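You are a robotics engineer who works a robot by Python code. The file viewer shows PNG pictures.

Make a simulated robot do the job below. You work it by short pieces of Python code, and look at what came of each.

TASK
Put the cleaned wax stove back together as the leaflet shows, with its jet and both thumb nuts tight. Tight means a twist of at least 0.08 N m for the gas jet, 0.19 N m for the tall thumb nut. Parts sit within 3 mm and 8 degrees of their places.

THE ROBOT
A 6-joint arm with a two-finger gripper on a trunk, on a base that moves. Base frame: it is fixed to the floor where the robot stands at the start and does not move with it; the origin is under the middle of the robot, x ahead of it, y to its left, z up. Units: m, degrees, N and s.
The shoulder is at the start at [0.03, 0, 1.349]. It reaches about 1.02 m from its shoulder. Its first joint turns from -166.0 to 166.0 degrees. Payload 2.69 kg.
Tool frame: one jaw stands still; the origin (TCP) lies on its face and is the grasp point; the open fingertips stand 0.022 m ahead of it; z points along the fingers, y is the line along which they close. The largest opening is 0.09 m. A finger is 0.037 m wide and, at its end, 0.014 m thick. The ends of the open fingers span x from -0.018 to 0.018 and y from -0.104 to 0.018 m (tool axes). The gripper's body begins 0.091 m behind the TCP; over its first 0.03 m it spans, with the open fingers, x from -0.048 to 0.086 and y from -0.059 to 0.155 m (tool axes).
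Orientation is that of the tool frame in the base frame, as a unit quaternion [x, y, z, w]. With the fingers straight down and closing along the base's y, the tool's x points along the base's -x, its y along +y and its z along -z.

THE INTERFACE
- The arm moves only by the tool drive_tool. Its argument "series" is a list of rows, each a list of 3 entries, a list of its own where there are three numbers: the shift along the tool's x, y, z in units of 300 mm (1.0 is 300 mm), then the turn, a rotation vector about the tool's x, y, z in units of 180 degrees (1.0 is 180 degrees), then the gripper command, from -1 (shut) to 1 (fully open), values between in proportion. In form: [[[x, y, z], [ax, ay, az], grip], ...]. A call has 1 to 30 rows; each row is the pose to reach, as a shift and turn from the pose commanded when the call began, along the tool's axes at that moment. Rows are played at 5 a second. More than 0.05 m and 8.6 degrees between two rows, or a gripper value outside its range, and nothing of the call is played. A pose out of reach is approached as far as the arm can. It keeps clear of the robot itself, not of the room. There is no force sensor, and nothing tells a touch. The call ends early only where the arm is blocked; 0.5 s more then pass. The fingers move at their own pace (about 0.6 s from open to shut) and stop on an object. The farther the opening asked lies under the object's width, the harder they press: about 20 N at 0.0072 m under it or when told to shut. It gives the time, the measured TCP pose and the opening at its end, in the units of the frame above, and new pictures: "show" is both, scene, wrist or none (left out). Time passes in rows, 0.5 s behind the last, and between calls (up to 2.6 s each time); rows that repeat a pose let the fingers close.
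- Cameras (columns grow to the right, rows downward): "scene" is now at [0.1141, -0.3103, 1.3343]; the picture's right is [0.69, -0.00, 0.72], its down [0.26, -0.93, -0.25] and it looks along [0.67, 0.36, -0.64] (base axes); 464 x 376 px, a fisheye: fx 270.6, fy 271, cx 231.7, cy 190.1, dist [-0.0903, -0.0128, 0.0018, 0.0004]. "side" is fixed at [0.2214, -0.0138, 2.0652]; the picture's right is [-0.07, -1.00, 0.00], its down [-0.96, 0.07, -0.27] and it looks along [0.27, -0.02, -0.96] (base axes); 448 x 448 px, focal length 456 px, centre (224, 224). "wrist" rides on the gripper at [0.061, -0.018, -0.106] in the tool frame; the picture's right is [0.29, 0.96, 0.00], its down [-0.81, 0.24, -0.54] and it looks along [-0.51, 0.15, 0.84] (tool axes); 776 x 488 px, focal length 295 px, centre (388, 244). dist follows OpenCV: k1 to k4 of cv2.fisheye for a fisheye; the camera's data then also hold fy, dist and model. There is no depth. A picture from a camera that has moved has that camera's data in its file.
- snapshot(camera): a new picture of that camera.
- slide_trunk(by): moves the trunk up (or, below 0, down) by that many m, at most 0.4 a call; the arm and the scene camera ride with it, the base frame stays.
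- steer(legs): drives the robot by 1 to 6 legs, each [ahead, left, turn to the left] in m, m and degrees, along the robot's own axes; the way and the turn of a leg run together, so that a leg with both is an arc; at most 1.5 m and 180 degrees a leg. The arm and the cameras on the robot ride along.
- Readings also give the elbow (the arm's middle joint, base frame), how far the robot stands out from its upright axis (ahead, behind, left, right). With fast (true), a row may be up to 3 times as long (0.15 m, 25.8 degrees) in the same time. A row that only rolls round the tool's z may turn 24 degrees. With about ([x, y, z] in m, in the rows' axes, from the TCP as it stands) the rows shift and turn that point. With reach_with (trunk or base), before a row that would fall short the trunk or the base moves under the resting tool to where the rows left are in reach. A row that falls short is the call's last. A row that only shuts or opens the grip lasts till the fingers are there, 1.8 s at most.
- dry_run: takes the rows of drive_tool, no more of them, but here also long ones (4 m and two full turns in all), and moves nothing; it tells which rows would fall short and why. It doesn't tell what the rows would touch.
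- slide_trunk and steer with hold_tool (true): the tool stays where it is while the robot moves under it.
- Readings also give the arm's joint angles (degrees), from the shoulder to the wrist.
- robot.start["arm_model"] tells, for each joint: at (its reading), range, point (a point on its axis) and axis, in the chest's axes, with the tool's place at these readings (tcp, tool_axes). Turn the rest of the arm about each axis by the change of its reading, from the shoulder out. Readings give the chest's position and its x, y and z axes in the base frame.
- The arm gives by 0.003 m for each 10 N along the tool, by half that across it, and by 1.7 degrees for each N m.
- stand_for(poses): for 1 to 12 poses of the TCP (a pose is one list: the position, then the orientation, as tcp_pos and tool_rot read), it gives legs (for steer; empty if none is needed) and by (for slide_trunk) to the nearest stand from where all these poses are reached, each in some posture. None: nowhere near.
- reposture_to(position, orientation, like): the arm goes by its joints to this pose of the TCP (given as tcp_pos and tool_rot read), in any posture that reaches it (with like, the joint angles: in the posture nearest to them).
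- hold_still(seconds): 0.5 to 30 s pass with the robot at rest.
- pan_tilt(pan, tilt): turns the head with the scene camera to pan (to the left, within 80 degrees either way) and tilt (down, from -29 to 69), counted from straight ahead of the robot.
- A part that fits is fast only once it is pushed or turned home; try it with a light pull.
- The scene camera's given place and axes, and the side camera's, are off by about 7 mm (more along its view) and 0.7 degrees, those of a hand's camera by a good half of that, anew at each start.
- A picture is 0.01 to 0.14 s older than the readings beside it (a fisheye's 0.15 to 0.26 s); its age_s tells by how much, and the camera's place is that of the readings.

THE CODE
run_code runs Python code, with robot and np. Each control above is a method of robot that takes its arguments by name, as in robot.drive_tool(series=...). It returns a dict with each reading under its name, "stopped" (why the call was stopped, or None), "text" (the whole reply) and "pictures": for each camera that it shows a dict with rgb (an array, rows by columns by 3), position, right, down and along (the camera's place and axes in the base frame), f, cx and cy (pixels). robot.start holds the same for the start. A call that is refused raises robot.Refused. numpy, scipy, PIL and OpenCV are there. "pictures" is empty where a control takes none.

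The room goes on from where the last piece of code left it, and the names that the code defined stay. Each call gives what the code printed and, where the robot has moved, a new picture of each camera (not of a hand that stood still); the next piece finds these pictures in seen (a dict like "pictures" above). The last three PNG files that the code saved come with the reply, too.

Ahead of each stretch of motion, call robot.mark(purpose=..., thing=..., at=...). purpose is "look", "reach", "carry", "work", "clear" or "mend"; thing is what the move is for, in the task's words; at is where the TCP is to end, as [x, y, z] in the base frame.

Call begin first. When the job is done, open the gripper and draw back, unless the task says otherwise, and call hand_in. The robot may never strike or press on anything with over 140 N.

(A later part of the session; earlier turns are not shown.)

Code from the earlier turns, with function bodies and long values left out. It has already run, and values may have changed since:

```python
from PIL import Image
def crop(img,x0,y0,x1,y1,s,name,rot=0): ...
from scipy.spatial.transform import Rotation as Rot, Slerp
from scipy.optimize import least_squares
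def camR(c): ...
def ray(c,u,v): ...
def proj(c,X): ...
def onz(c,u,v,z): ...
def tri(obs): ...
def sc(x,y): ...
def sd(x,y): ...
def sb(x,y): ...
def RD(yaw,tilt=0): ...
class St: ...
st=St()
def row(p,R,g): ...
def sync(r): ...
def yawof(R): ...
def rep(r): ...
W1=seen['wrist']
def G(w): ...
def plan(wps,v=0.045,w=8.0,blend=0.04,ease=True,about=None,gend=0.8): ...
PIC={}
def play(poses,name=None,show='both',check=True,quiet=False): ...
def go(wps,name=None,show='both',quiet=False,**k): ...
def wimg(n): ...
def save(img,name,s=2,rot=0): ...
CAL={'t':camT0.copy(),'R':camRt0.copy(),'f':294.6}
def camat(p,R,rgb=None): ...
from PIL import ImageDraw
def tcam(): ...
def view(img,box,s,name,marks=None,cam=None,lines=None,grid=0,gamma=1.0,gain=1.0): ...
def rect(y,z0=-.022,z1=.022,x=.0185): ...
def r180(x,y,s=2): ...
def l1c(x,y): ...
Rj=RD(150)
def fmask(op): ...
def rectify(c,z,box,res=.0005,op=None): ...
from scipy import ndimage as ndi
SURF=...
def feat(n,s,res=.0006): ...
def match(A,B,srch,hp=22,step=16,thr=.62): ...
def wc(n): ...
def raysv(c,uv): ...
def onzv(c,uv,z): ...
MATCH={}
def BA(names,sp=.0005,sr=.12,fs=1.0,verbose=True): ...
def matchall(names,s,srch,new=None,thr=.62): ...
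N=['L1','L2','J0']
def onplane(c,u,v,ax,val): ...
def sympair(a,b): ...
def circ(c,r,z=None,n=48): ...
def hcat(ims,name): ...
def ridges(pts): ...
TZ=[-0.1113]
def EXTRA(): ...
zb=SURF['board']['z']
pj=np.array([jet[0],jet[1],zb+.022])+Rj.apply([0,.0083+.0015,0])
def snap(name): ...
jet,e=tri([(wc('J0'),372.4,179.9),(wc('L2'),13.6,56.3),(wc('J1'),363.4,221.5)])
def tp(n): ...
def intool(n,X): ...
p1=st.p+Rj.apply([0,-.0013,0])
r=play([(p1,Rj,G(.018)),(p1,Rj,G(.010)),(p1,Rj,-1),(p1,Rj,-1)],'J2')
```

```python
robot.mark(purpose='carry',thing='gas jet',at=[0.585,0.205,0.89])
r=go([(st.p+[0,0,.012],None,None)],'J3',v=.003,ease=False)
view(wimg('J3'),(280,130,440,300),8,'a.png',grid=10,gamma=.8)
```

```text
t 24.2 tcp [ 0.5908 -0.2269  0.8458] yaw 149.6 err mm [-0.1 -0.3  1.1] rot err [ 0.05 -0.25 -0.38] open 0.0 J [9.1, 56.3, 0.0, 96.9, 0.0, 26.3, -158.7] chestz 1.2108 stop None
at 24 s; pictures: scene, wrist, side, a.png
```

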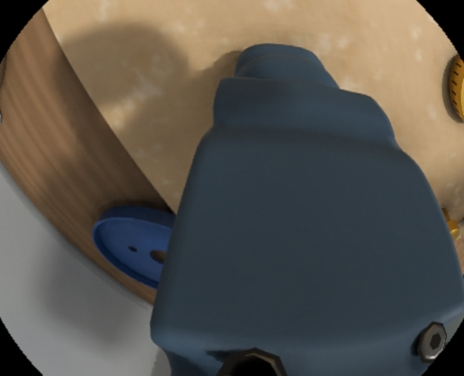

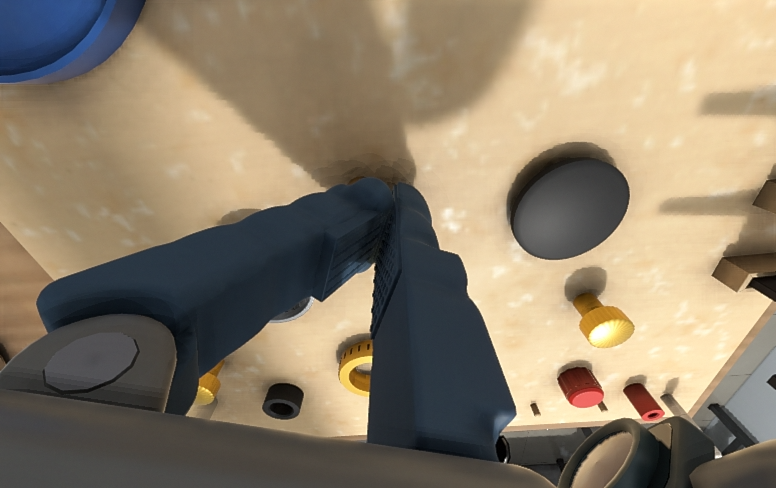

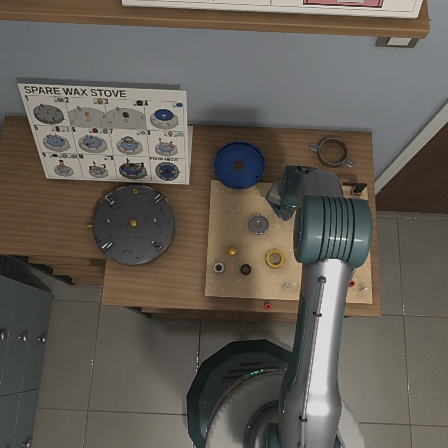

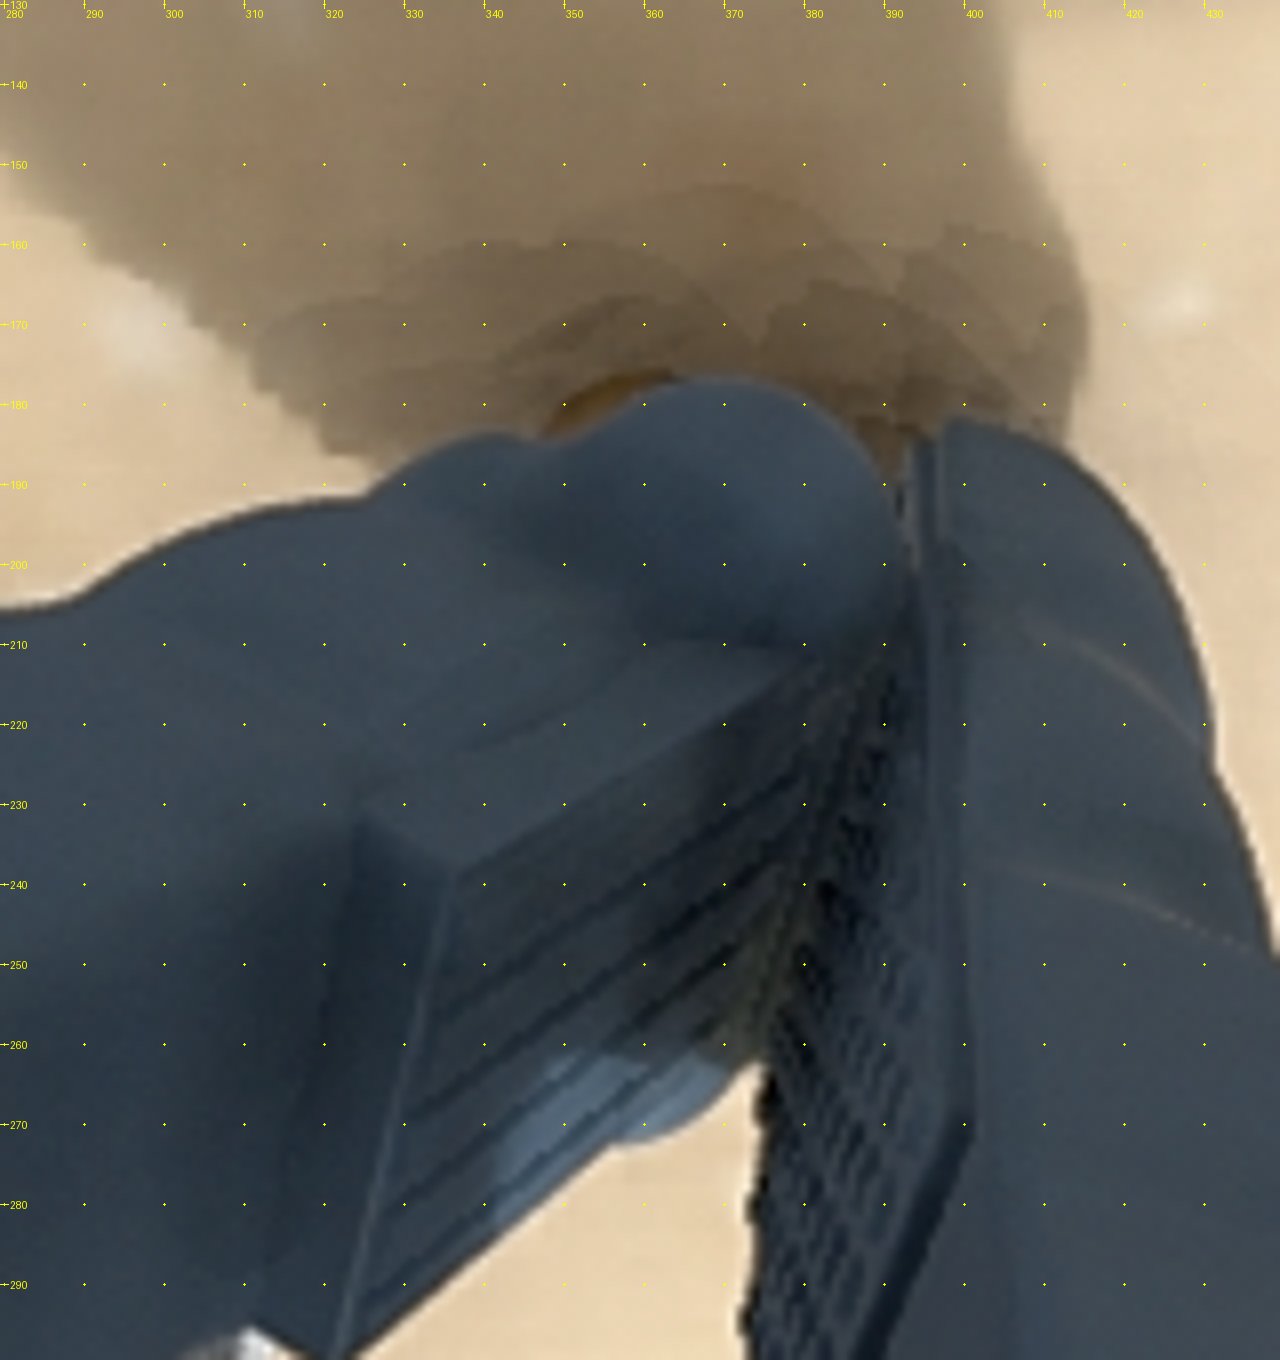

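```python
tc=tcam()
obs={.0902:dict(bn=(143,187),bf=(154,260),bulb=(106,110.5)),
.0337:dict(bn=(274.5,209.5),bf=(267.3,274),rf=[(307,182),(304.3,193.5),(302.3,205),(301,215),(299,225)]),
.0263:dict(bn=(287,213.5),bf=(278,277.5),rf=[None,(319,198.5),(317,210),(315,220),(313,230)]),
.0138:dict(bn=(309,223.5),bf=(297.5,286.5),rf=[None,(345.5,209.5),(343,220.5),(340.3,231),(337.5,241)]),
0:dict(bn=(335.5,239),bf=(322,301),rf=[None,(379.5,225.5),(376,236.5),(372.5,247),(368.5,257)])}
ops=list(obs)
def rotp(q,piv,a):
    c,s=np.cos(a),np.sin(a); y,z=q[1]-piv[0],q[2]-piv[1]
    return np.array([q[0],piv[0]+c*y-s*z,piv[1]+s*y+c*z])
def f(x):
    piv=x[:2]; ang=np.r_[x[2:6],0]; w,by,bz,sp_,ry,rz=x[6:12]; o=[]
    for a,k in zip(ang,ops):
        d=obs[k]
        o+=[proj(tc,rotp([w,by,bz],piv,a))[0]-d['bn'],proj(tc,rotp([-w,by,bz],piv,a))[0]-d['bf']]
        for i,p in enumerate(d.get('rf',[])):
            if p: o.append(proj(tc,rotp([sp_*(2-i+.33),ry,rz],piv,a))[0]-p)
    return np.concatenate(o)
o=least_squares(f,[-.049,-.08,1,.38,.3,.16,.0137,-.02,-.03,.0053,-.004,0],x_scale=.001); x=o.x
print('piv',x[:2]*1e3,'ang',np.degrees(x[2:6]),'back',x[6:9]*1e3,'ridge',x[9:]*1e3,'res',np.round(abs(o.fun).max(),2))
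PIV=x[:2]; ANG=np.r_[x[2:6],0]; JX=x
# outline of the pad: tangent rays (y-z plane) of its silhouette, carried into the shut jaw's frame
sil={.0902:(157.5,175),.0337:(310.7,200),.0263:(326.3,202),.0138:(355.3,208)}
im=Image.new('RGB',(1000,1000),'white'); d=ImageDraw.Draw(im); T=lambda q:(800+q[1]*14000,500+q[2]*14000)
for k,a in zip(ops,ANG):
    if k in sil:
        o_,dd=ray(tc,*sil[k]); A=rotp(o_+dd*.08,PIV,-a);B=rotp(o_+dd*.2,PIV,-a); d.line([T(A),T(B)],fill='blue'); d.text(T(rotp(o_+dd*.15,PIV,-a)),str(k),fill='blue')
        print(k,'sil y at z=0,.01,.02',[round(onplane(tc,*sil[k],2,z)[1]*1e3,1) for z in (0,.01,.02)])
d.line([T([0,x[7],x[8]]),T([0,x[10],x[11]])],fill='red',width=3); d.line([T([0,0,-.04]),T([0,0,.022])],fill='black',width=3)
for z in np.arange(-.03,.031,.01): d.text(T([0,.002,z]),'%d'%round(z*1e3),fill='black')
im.save('b.png')
print('contact far corner',onplane(tc,374.3,261.5,0,-.0137)*1e3)
view(wimg('J3'),(320,165,420,305),10,'a.png',grid=10,gamma=.8,gain=2.5)
```

```text
piv [-48.3627 -83.1991] ang [58.1866 22.6111 18.4238 10.4816] back [ 13.408  -19.0091 -33.7103] ridge [ 5.2972 -4.3256 -6.7572] res 1.01
0.0902 sil y at z=0,.01,.02 [np.float64(-92.4), np.float64(-99.1), np.float64(-105.9)]
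0.0337 sil y at z=0,.01,.02 [np.float64(-33.5), np.float64(-35.0), np.float64(-36.4)]
0.0263 sil y at z=0,.01,.02 [np.float64(-27.3), np.float64(-28.2), np.float64(-29.1)]
0.0138 sil y at z=0,.01,.02 [np.float64(-15.3), np.float64(-15.1), np.float64(-14.9)]
contact far corner [-13.7     -0.7758  -2.0196]
at 24 s; pictures: b.png, a.png
```

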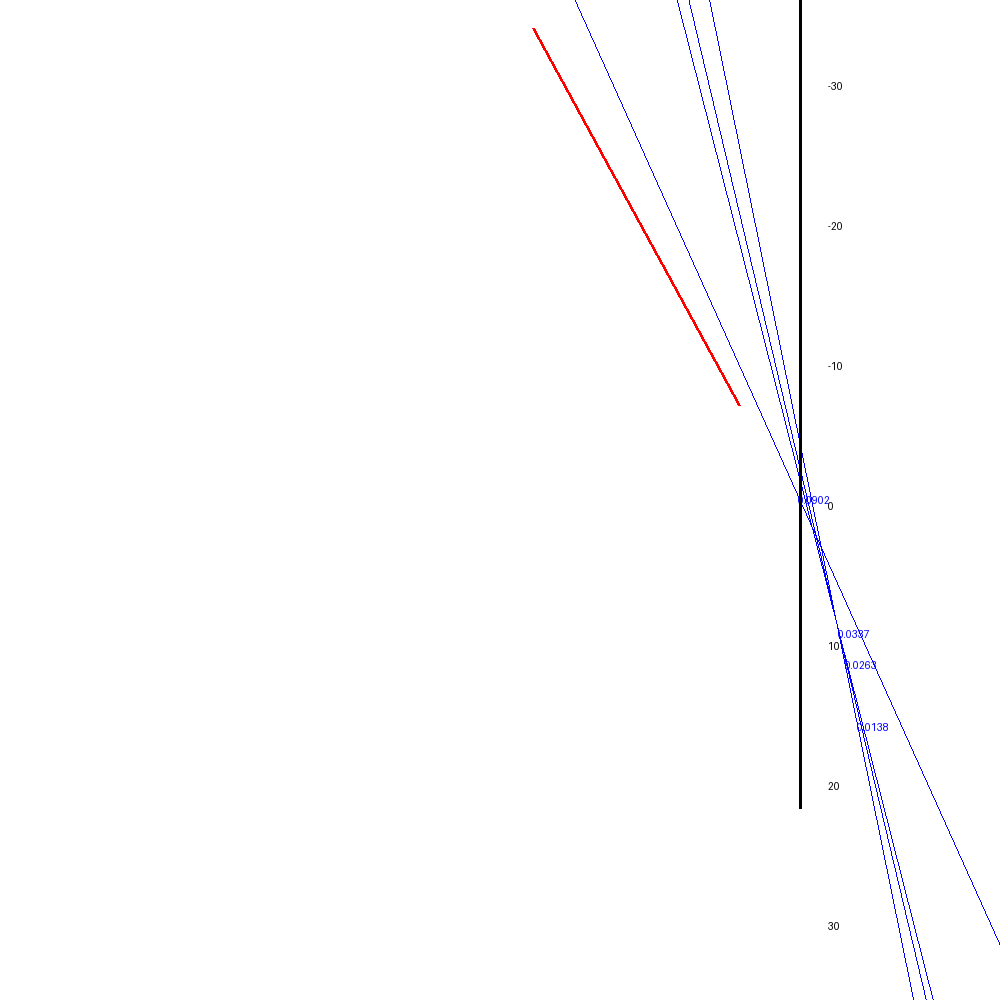

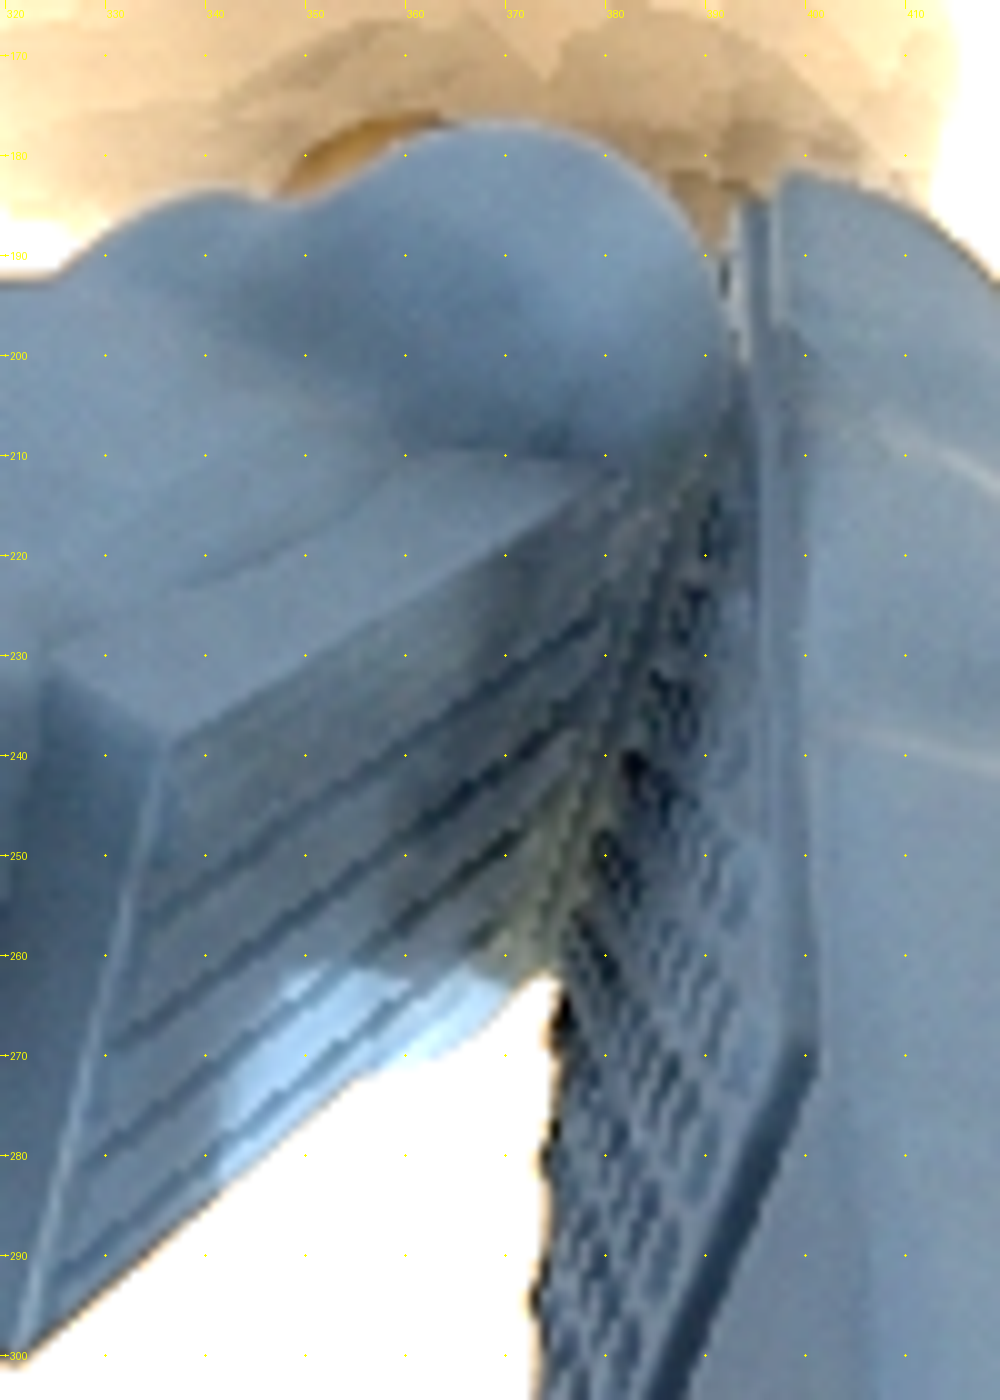

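```python
def silpts(img,c,a0,a1,r0=14,r1=42,n=14):
    out=[]; f=img.astype(np.float32); m=(f[...,2]-f[...,0])/(f.sum(-1)+30)
    for a in np.radians(np.linspace(a0,a1,n)):
        rr=np.arange(r0,r1,.1); u=c[0]+rr*np.cos(a); v=c[1]-rr*np.sin(a)
        p=ndi.map_coordinates(m,[v,u],order=1); g=-np.gradient(ndi.gaussian_filter1d(p,5)); k=g.argmax(); out.append((u[k],v[k]))
    return np.array(out)
SB={.0902:silpts(W1['rgb'],(112,150),35,120,25,55),.0337:silpts(wimg('J0'),(287,173),20,120),.0263:silpts(wimg('J1'),(303,177),20,120),.0138:silpts(wimg('J2'),(332,187),20,120),0:silpts(wimg('J3'),(369,201),35,110)}
def f(x):
    o=[]
    for k,a in zip(ops,ANG):
        C=rotp(x[:3],PIV,a)
        for u,v in SB[k]:
            o_,d=ray(tc,u,v); o.append(np.linalg.norm(np.cross(C-o_,d))-x[3])
    return np.array(o)*1e3
o=least_squares(f,[.008,-.009,.003,.01],x_scale=.001); print(o.x*1e3,np.round(o.fun.reshape(5,-1),2))
BC=o.x.copy()
for k,a in zip(ops,ANG): print(k,rotp(BC[:3],PIV,a)*1e3)
ims=[]
for k,img in zip(ops,[W1['rgb'],wimg('J0'),wimg('J1'),wimg('J2'),wimg('J3')]):
    c=SB[k].mean(0).astype(int); ims.append(view(img,(c[0]-40,c[1]-15,c[0]+35,c[1]+55),5,None,marks=list(SB[k]),gain=1.5))
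hcat(ims,'a.png')
```

```text
[ 13.3237 -10.5187   2.0927   9.1987] [[ 0.1   0.1   0.1   0.1   0.04  0.06  0.11  0.11  0.39  0.24  0.19  0.33  0.14  0.31]
 [-0.28 -0.33 -0.38 -0.43 -0.47 -0.5  -0.45 -0.56 -0.53 -0.4  -0.37 -0.45 -0.45 -0.43]
 [-0.1   0.    0.02  0.09  0.15  0.01  0.08  0.12 -0.03  0.08  0.1   0.07  0.15  0.12]
 [ 0.41  0.28  0.15  0.11  0.   -0.01  0.08 -0.06 -0.02  0.02 -0.04  0.05  0.26  0.19]
 [ 0.13  0.32  0.26  0.17  0.08  0.13  0.1  -0.01  0.02  0.02  0.07 -0.04  0.03  0.15]]
0.0902 [  13.3237 -100.8915   -6.0786]
0.0337 [ 13.3237 -46.2201  10.0868]
0.0263 [ 13.3237 -39.4143   9.6813]
0.0138 [ 13.3237 -26.6665   7.554 ]
0 [ 13.3237 -10.5187   2.0927]
at 24 s; pictures: a.png
```

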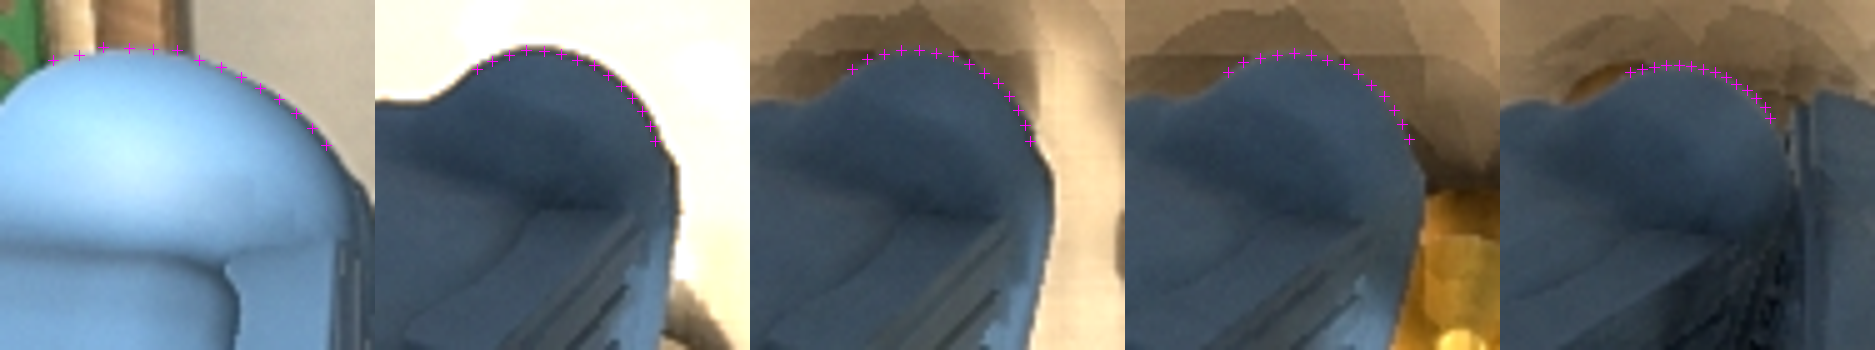

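```python
def RT(yaw,th=0,tilt=0): return RD(yaw,tilt)*Rot.from_rotvec([-np.radians(th),0,0])
def bulb(op):
    a=np.interp(op,[0,.0138,.0263,.0337,.0902],np.radians([1.9,10.48,18.42,22.61,58.19])); return rotp(np.r_[0,BC[1:3]],PIV,a)
def lows(op,th):
    "heights (from the TCP, up) of the round end's centre and bottom and of the fixed tip"
    t=np.radians(th); C=bulb(op); up=C[1]*np.sin(t)-C[2]*np.cos(t); return np.round(np.array([up,up-.0092,-.022*np.cos(t)])*1e3,1)
def gpose(c,r,ztop,ztcp,yaw,th,gap=0.,dx=0.):
    "TCP so that the fixed pad is gap from the edge (radius r, height ztop) of a round part at c"
    t=np.radians(th); R=RD(yaw); h=r+gap-(ztcp-ztop)*np.tan(t)
    return np.array([c[0],c[1],ztcp])+R.apply([dx,h,0]),RT(yaw,th)
for op in (.0166,.02,.023,.026): print(op,lows(op,10))
robot.mark(purpose='mend',thing='gas jet',at=list(map(float,st.p+[0,0,.012])))
r=go([(st.p+[0,0,.012],RT(150,10),G(.025))],'J4',w=4,ease=False,gend=1)
N.remove('J2'); N.append('J4'); F=matchall(N,'board',.004,new=['J4']); BA(N,fs=.7,sp=.0008)
view(wimg('J4'),(300,140,420,260),10,'a.png',grid=10,gamma=.8)
```

```text
0.0166 [-13.2 -22.4 -21.7]
0.02 [-14.4 -23.6 -21.7]
0.023 [-15.4 -24.6 -21.7]
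0.026 [-16.3 -25.5 -21.7]
t 25.3 tcp [ 0.5906 -0.2274  0.8575] yaw 149.8 err mm [-0.3 -0.8  0.8] rot err [ 0.11 -0.12 -0.24] open 0.0246 J [5.4, 56.6, 0.0, 93.6, -15.8, 34.7, -141.8] chestz 1.2108 stop None
t [ 0.0627 -0.0172 -0.1113] dt mm [ 3.2514  2.0825 -5.1644] +- [0.512  0.5045 0.299 ] dR [ 0.26    0.2952 -0.0536] {'board': np.float64(0.8104), 'deck': np.float64(0.843)}
L1 [-0.15 -0.19 -0.44] [ 0.11  0.08 -0.07]
L2 [ 0.15  0.19 -0.3 ] [-0.04 -0.04  0.12]
J0 [0.8  0.07 0.08] [ 0.03 -0.   -0.06]
J1 [-0.52  0.47  0.34] [ 0.07  0.09 -0.07]
J4 [-0.27 -0.53  0.31] [ 0.02 -0.1   0.1 ]
at 25 s; pictures: scene, wrist, side, a.png
```

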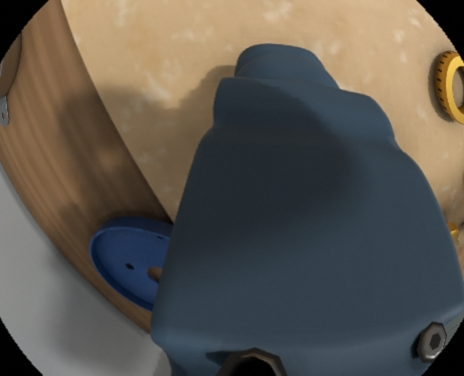

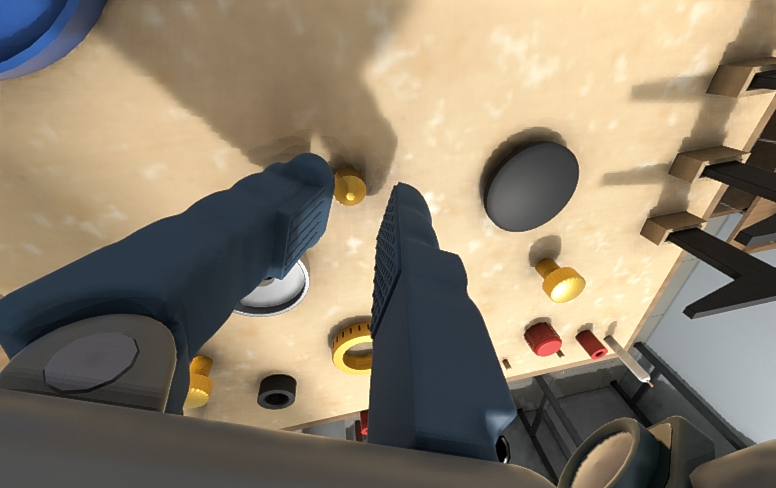

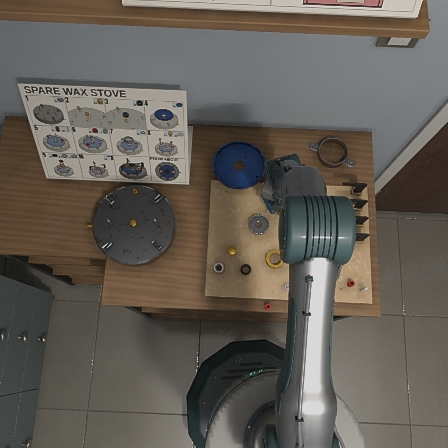

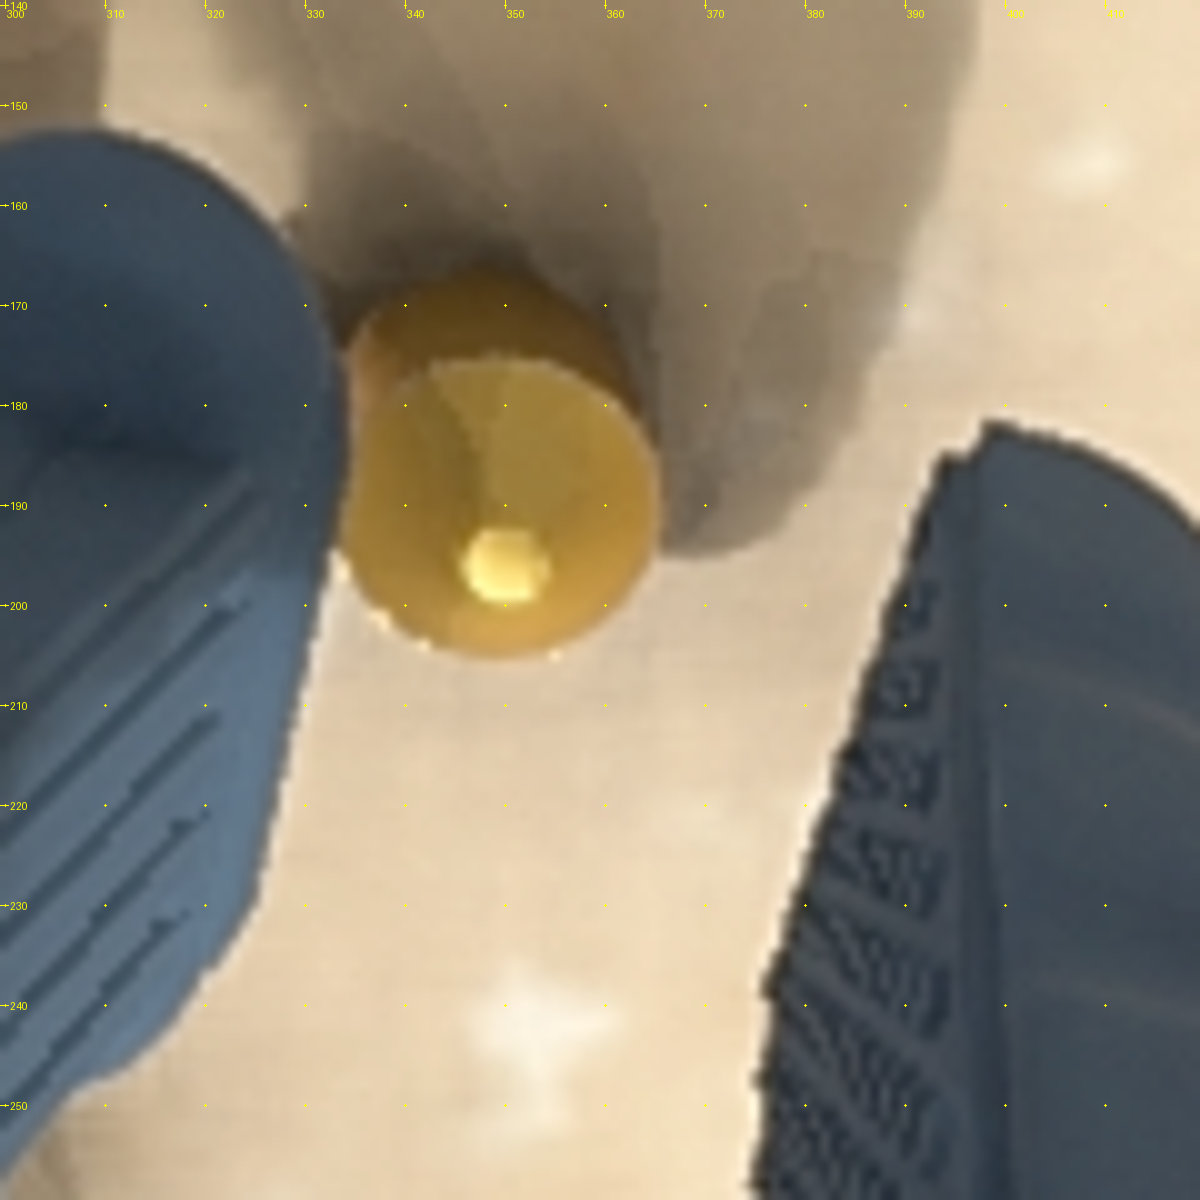

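```python
zb=SURF['board']['z']
jet=onz(wc('J4'),350.2,196,zb+.0176); print(jet,onz(wc('J4'),349.6,190.3,zb+.012))
th=11; print(lows(.025,th),lows(.0166,th))
pa,Ra=gpose(jet,.0083,zb+.012,zb+.0262,150,th,gap=.002)
pb,_=gpose(jet,.0083,zb+.012,zb+.0222,150,th,gap=.0008)
robot.mark(purpose='mend',thing='gas jet',at=list(map(float,pb)))
ps=plan([(pa+[0,0,.013],Ra,None,.008),(pa,Ra,None,.007)],blend=.004,ease=False)
ps+=[((pa+pb)/2,Ra,G(.0195)),(pb,Ra,G(.0195)),(pb,Ra,G(.0195))]
r=play(ps,'J5')
def reg(n,surf=('board',),keep=False,base=None):
    "place picture n against the kept pictures"
    nm=N+[n] if n not in N else list(N)
    for s in surf: matchall([a for a in nm if a==n or s in PIC[a].get('surf',('board',))],s,.004,new=[n])
    PIC[n]['surf']=surf
    if keep:
        if n not in N: N.append(n)
        BA(N,fs=.7,sp=.0008); return
    ms=[(k,m) for k,m in MATCH.items() if n in k[:2] and all(a in nm for a in k[:2])]
    Pw=[];uv=[]
    for (a,b,s),m in ms:
        o_,sl,so=(a,slice(2,4),slice(0,2)) if b==n else (b,slice(0,2),slice(2,4))
        Pw.append(onzv(wc(o_),m[:,so],SURF[s]['z'])); uv.append(m[:,sl])
    Pw=np.vstack(Pw);uv=np.vstack(uv)
    def f(d):
        PIC[n]['d']=d; return np.r_[(proj(wc(n),Pw)-uv).ravel()/.4*min(1,np.sqrt(60/len(uv))),d/([.002]*3+[np.radians(.3)]*3)*.5]
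    o=least_squares(f,np.zeros(6),x_scale=.001,loss='cauchy',f_scale=1.); PIC[n]['d']=o.x
    e=np.linalg.norm(proj(wc(n),Pw)-uv,axis=1)
    print(n,'matches',len(uv),'med %.2f'%np.median(e),'d mm',np.round(o.x[:3]*1e3,2),'deg',np.round(np.degrees(o.x[3:]),2))
reg('J5')
print(intool('J5',[jet[0],jet[1],zb+.012])*1e3)
view(wimg('J5'),(300,140,420,260),10,'a.png',grid=10,gamma=.8,cam=wc('J5'),lines=[circ(jet,.0025),circ(jet,.0083,zb),circ(jet,.0083,zb+.012)])
```

```text
[ 0.5989 -0.216   0.828 ] [ 0.5994 -0.2162  0.8224]
[-16.6 -25.8 -21.6] [-13.7 -22.9 -21.6]
t 26.9 tcp [ 0.5981 -0.2236  0.832 ] yaw 149.8 err mm [ 2.8 -1.4 -0.6] rot err [-0.08 -0.09 -0.16] open 0.0194 J [4.5, 60.1, 0.0, 90.9, -17.7, 34.8, -139.1] chestz 1.2108 stop None
J5 matches 1215 med 0.23 d mm [ 1.16 -0.24  0.19] deg [-0.23 -0.19  0.09]
[-1.1628 -8.6226  8.8959]
at 27 s; pictures: scene, wrist, side, a.png
```

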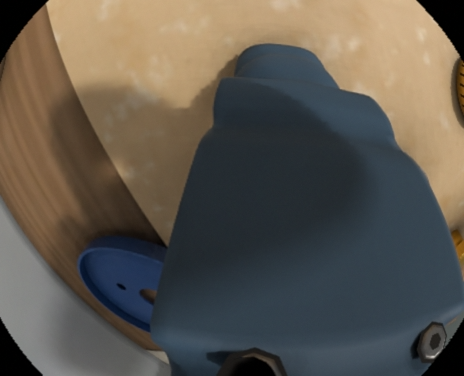

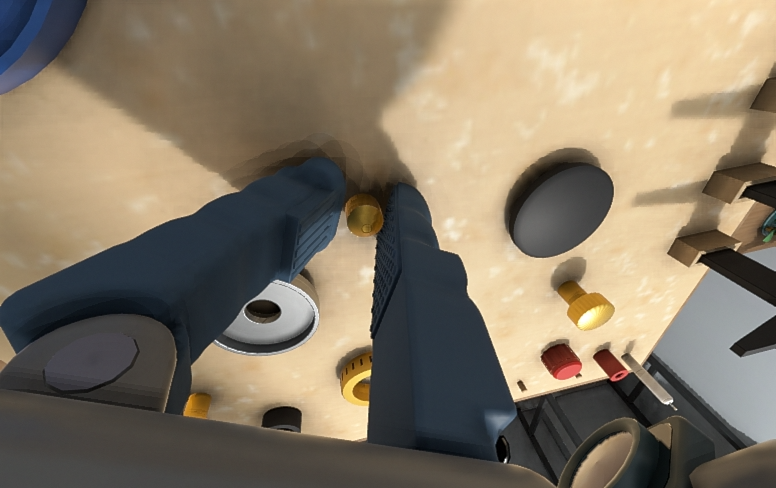

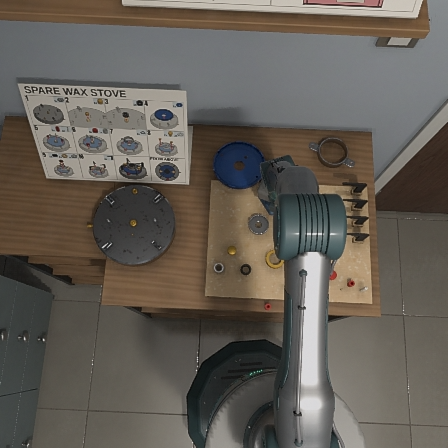

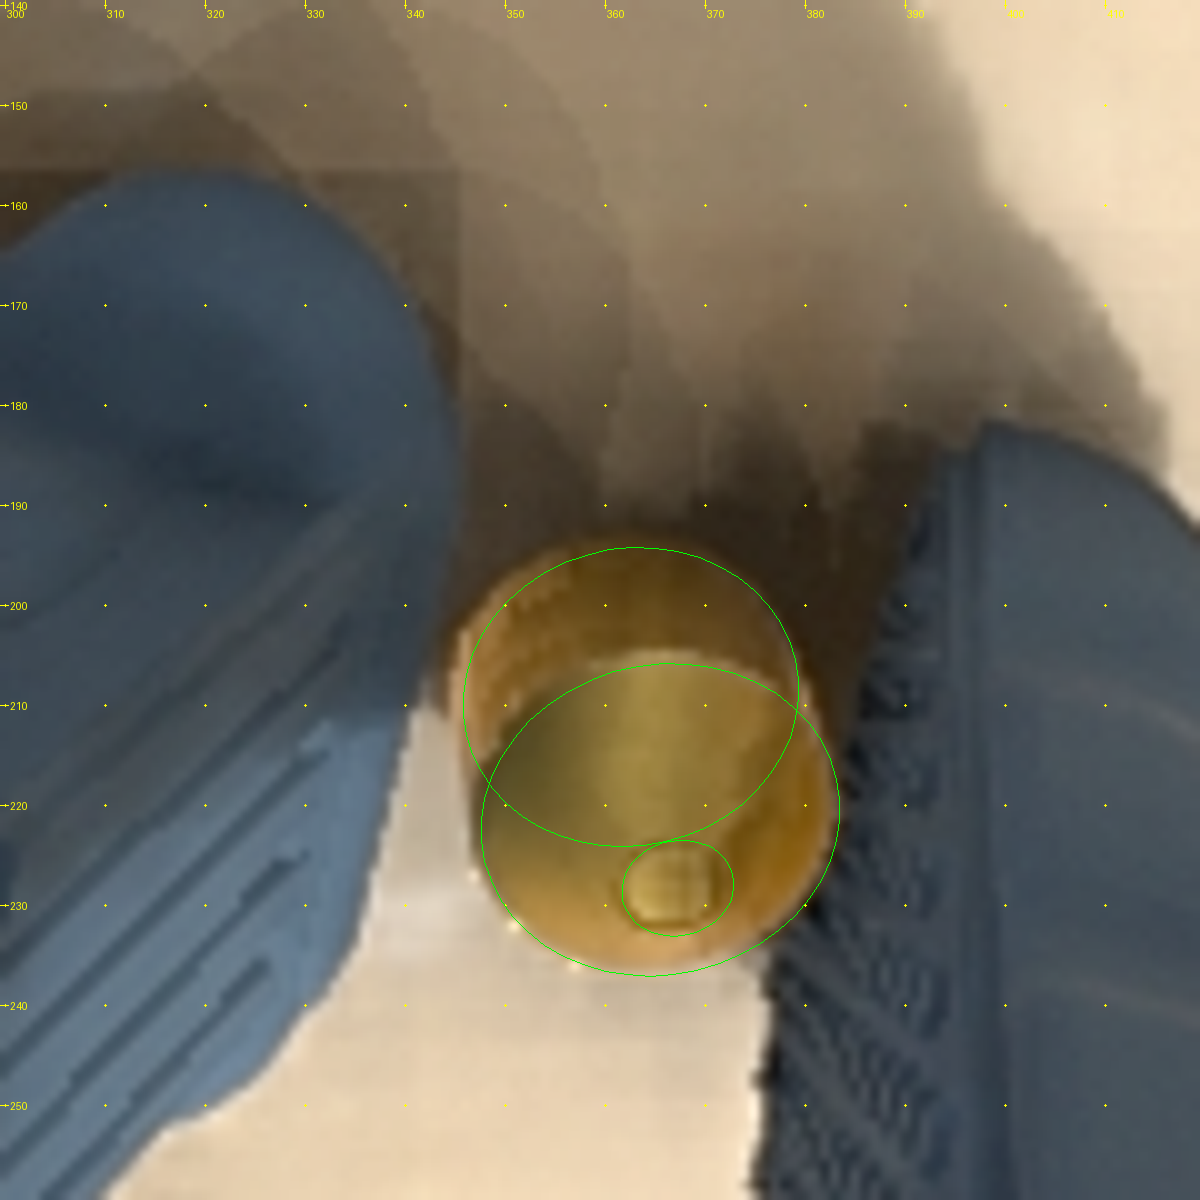

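```python
p=st.p+[0,0,-.0025]+RD(150).apply([0,.0003,0])
r=play([(p,st.R,st.g)],'J6'); reg('J6')
print(intool('J6',[jet[0],jet[1],zb+.012])*1e3)
view(wimg('J6'),(300,140,420,260),10,'a.png',grid=10,gamma=.8,cam=wc('J6'),lines=[circ(jet,.0025),circ(jet,.0083,zb),circ(jet,.0083,zb+.012)])
```

```text
t 27.3 tcp [ 0.5978 -0.2236  0.8317] yaw 149.9 err mm [ 2.6 -1.1  1.6] rot err [-0.11 -0.2  -0.15] open 0.0194 J [4.5, 60.1, 0.0, 91.0, -17.7, 34.6, -139.1] chestz 1.2109 stop None
J6 matches 811 med 0.27 d mm [ 1.16 -0.07  2.39] deg [-0.2  -0.28  0.07]
[-1.0916 -8.7062  8.5706]
at 27 s; pictures: scene, wrist, side, a.png
```

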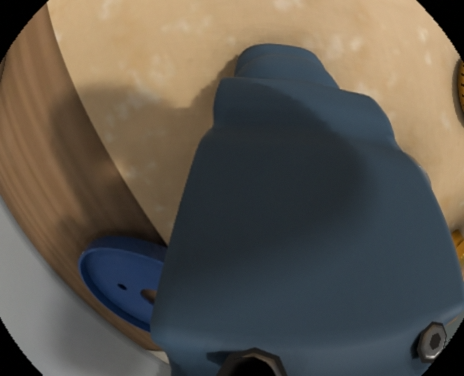

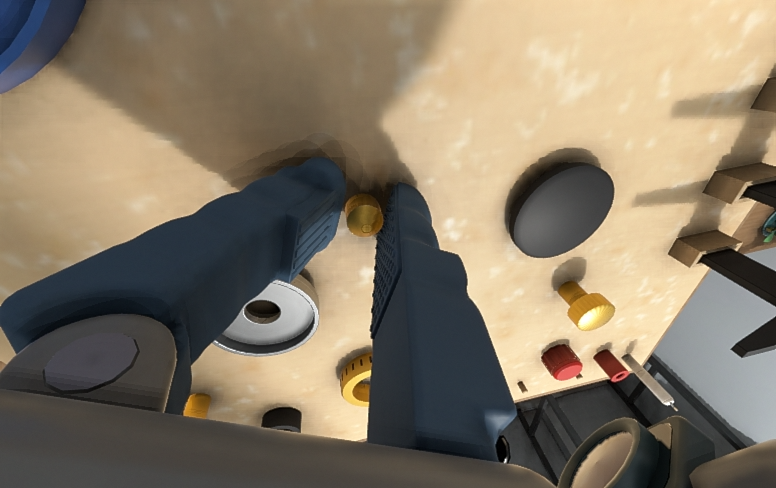

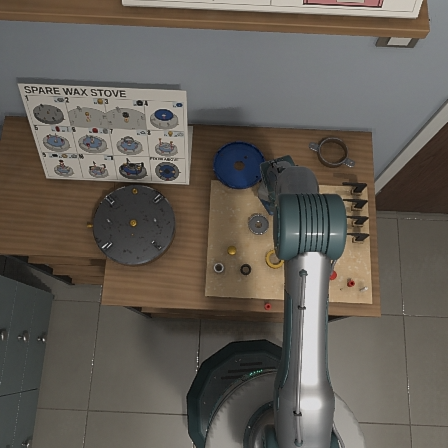

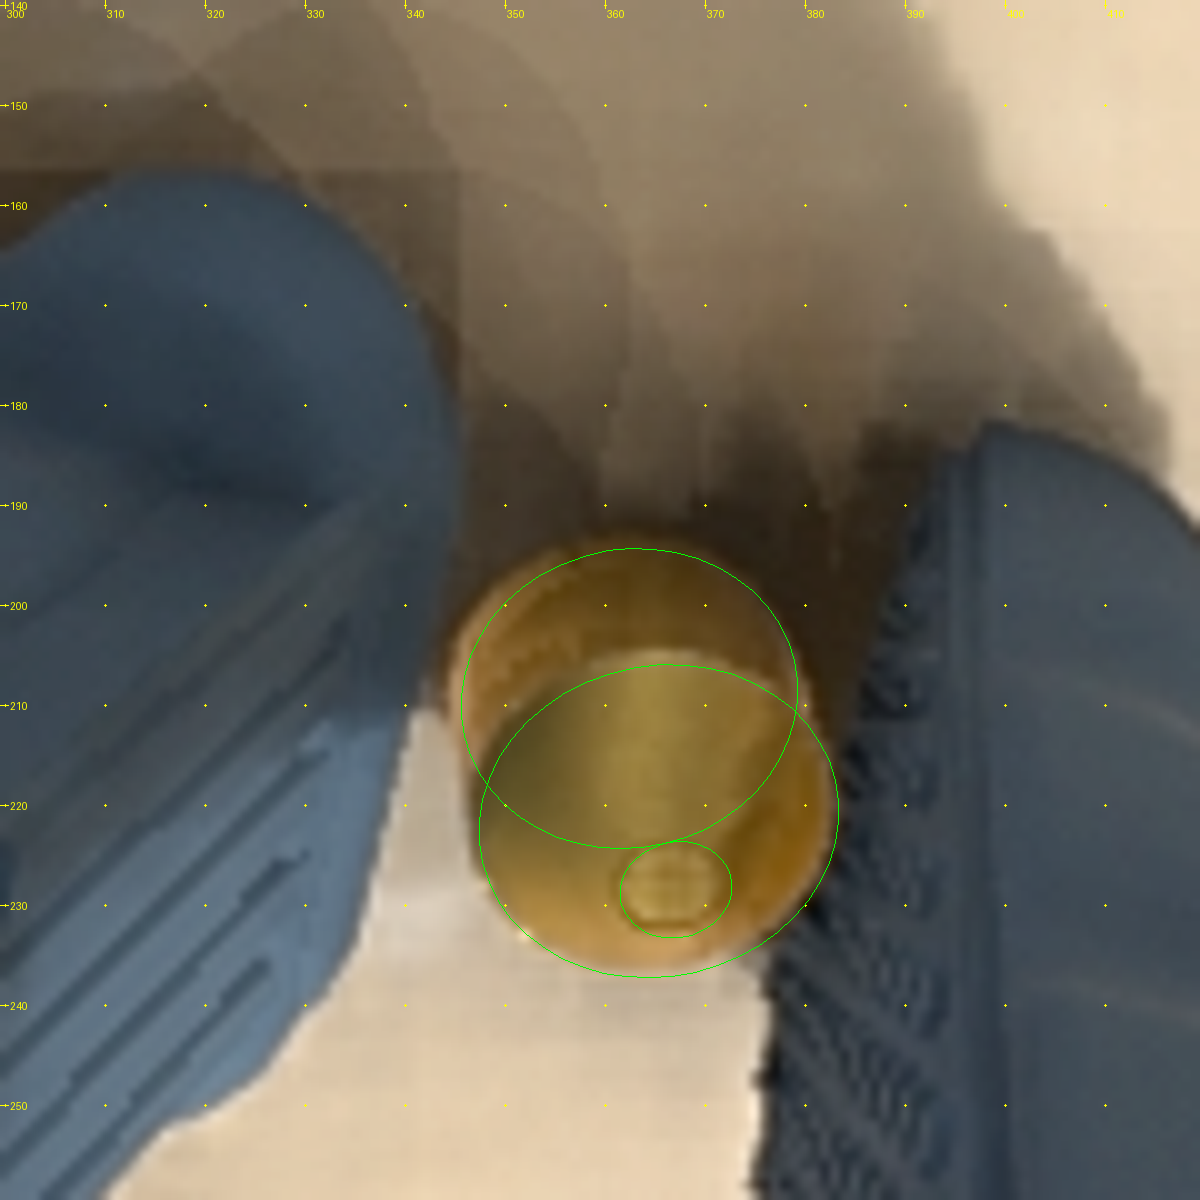

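```python
p=st.p+[0,0,.001]
r=play([(p,st.R,G(.013)),(p,st.R,G(.011)),(p,st.R,G(.011))],'J7'); reg('J7')
print(intool('J7',[jet[0],jet[1],zb+.012])*1e3)
view(wimg('J7'),(300,140,420,260),10,'a.png',grid=10,gamma=.8,cam=wc('J7'),lines=[circ(jet,.0025),circ(jet,.0083,zb),circ(jet,.0083,zb+.012)])
```

```text
t 28.2 tcp [ 0.5979 -0.2238  0.8317] yaw 149.8 err mm [ 2.7 -1.3  0.6] rot err [ 0.06 -0.01 -0.17] open 0.0158 J [4.6, 60.2, 0.0, 90.8, -17.4, 34.8, -139.4] chestz 1.2108 stop None
J7 matches 1207 med 0.20 d mm [ 1.17 -0.21  1.32] deg [-0.11 -0.15  0.05]
[-1.1465 -8.8048  8.4909]
at 28 s; pictures: scene, wrist, side, a.png
```

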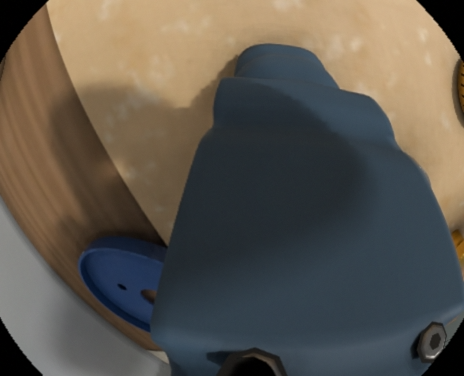

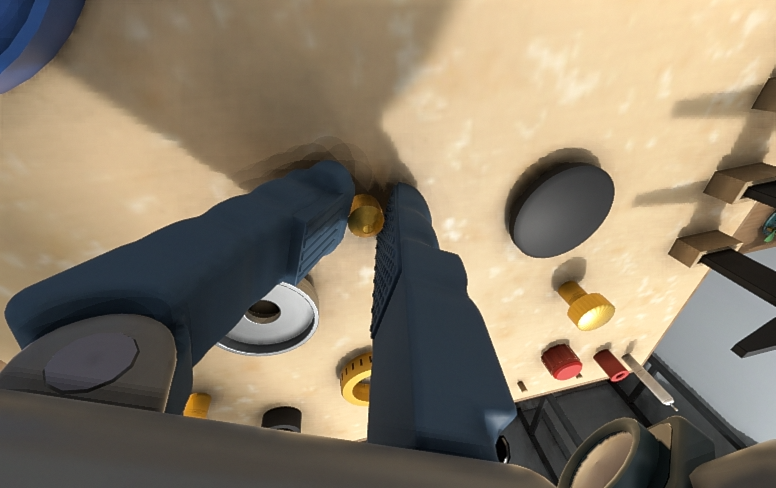

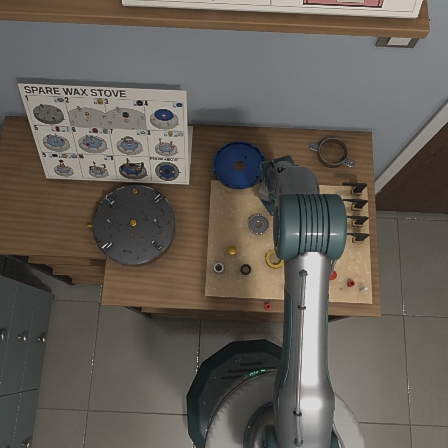

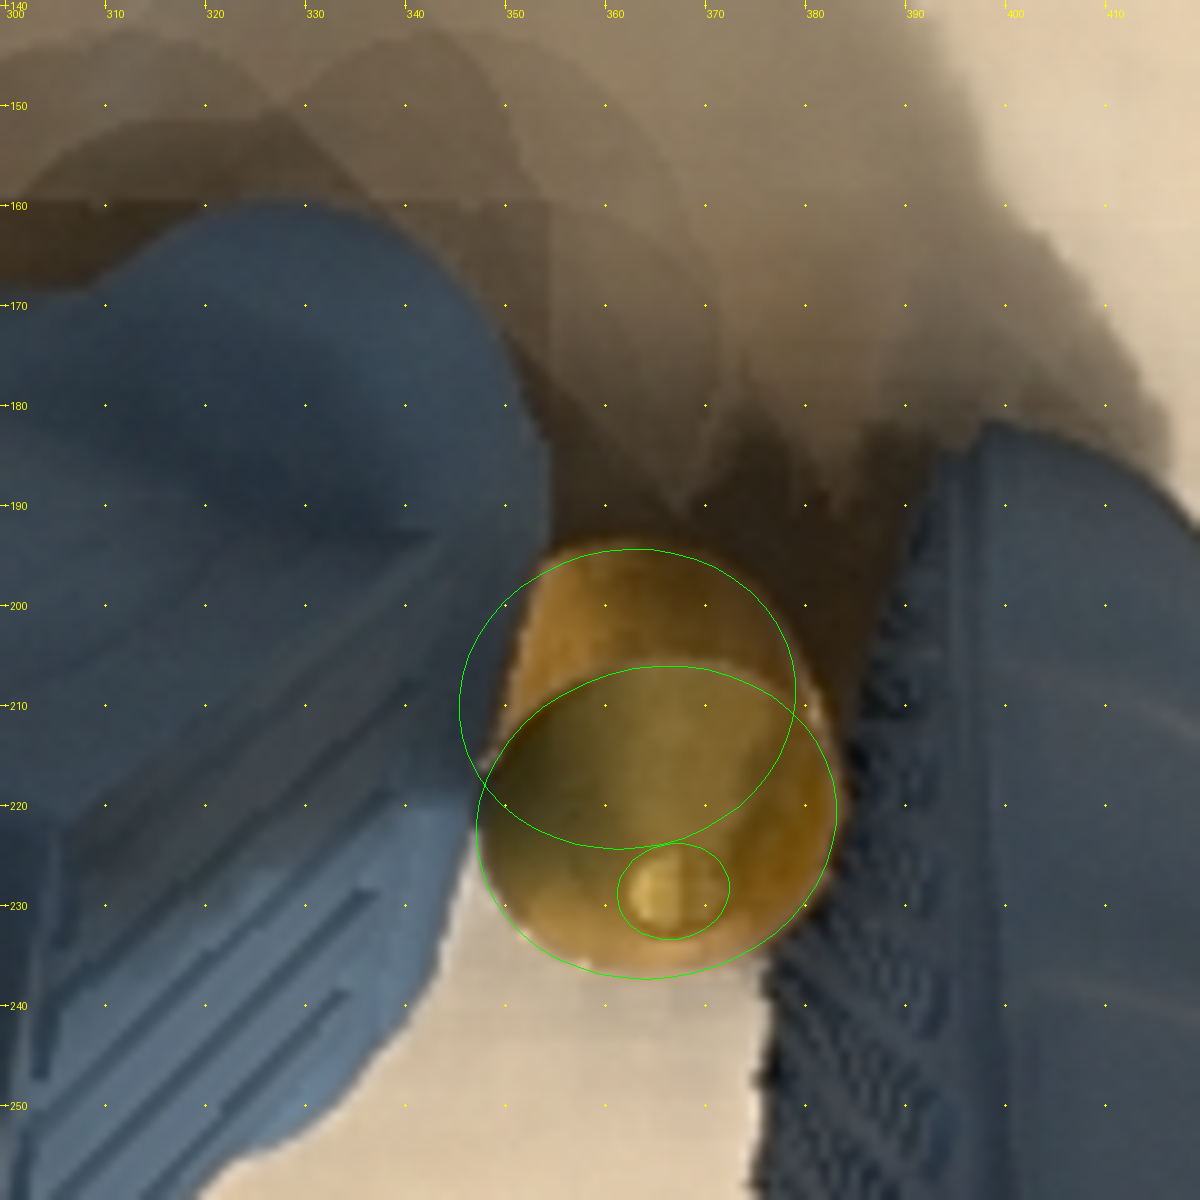

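```python
robot.mark(purpose='carry',thing='gas jet',at=[0.585,0.205,0.89])
r=go([(st.p+[0,0,.014],None,None)],'J8',v=.004,ease=False); reg('J8')
hcat([view(wimg(n),(330,170,400,250),10,None,grid=10,gamma=.8) for n in ('J7','J8')],'a.png')
```

```text
t 29.5 tcp [ 0.5972 -0.2235  0.8463] yaw 149.8 err mm [ 2.  -1.   1.2] rot err [-0.05  0.02 -0.17] open 0.0158 J [4.5, 58.6, 0.0, 91.5, -17.1, 35.6, -139.7] chestz 1.2108 stop None
J8 matches 1332 med 0.18 d mm [1.17 0.51 0.75] deg [-0.1  -0.14  0.04]
at 30 s; pictures: scene, wrist, side, a.png
```

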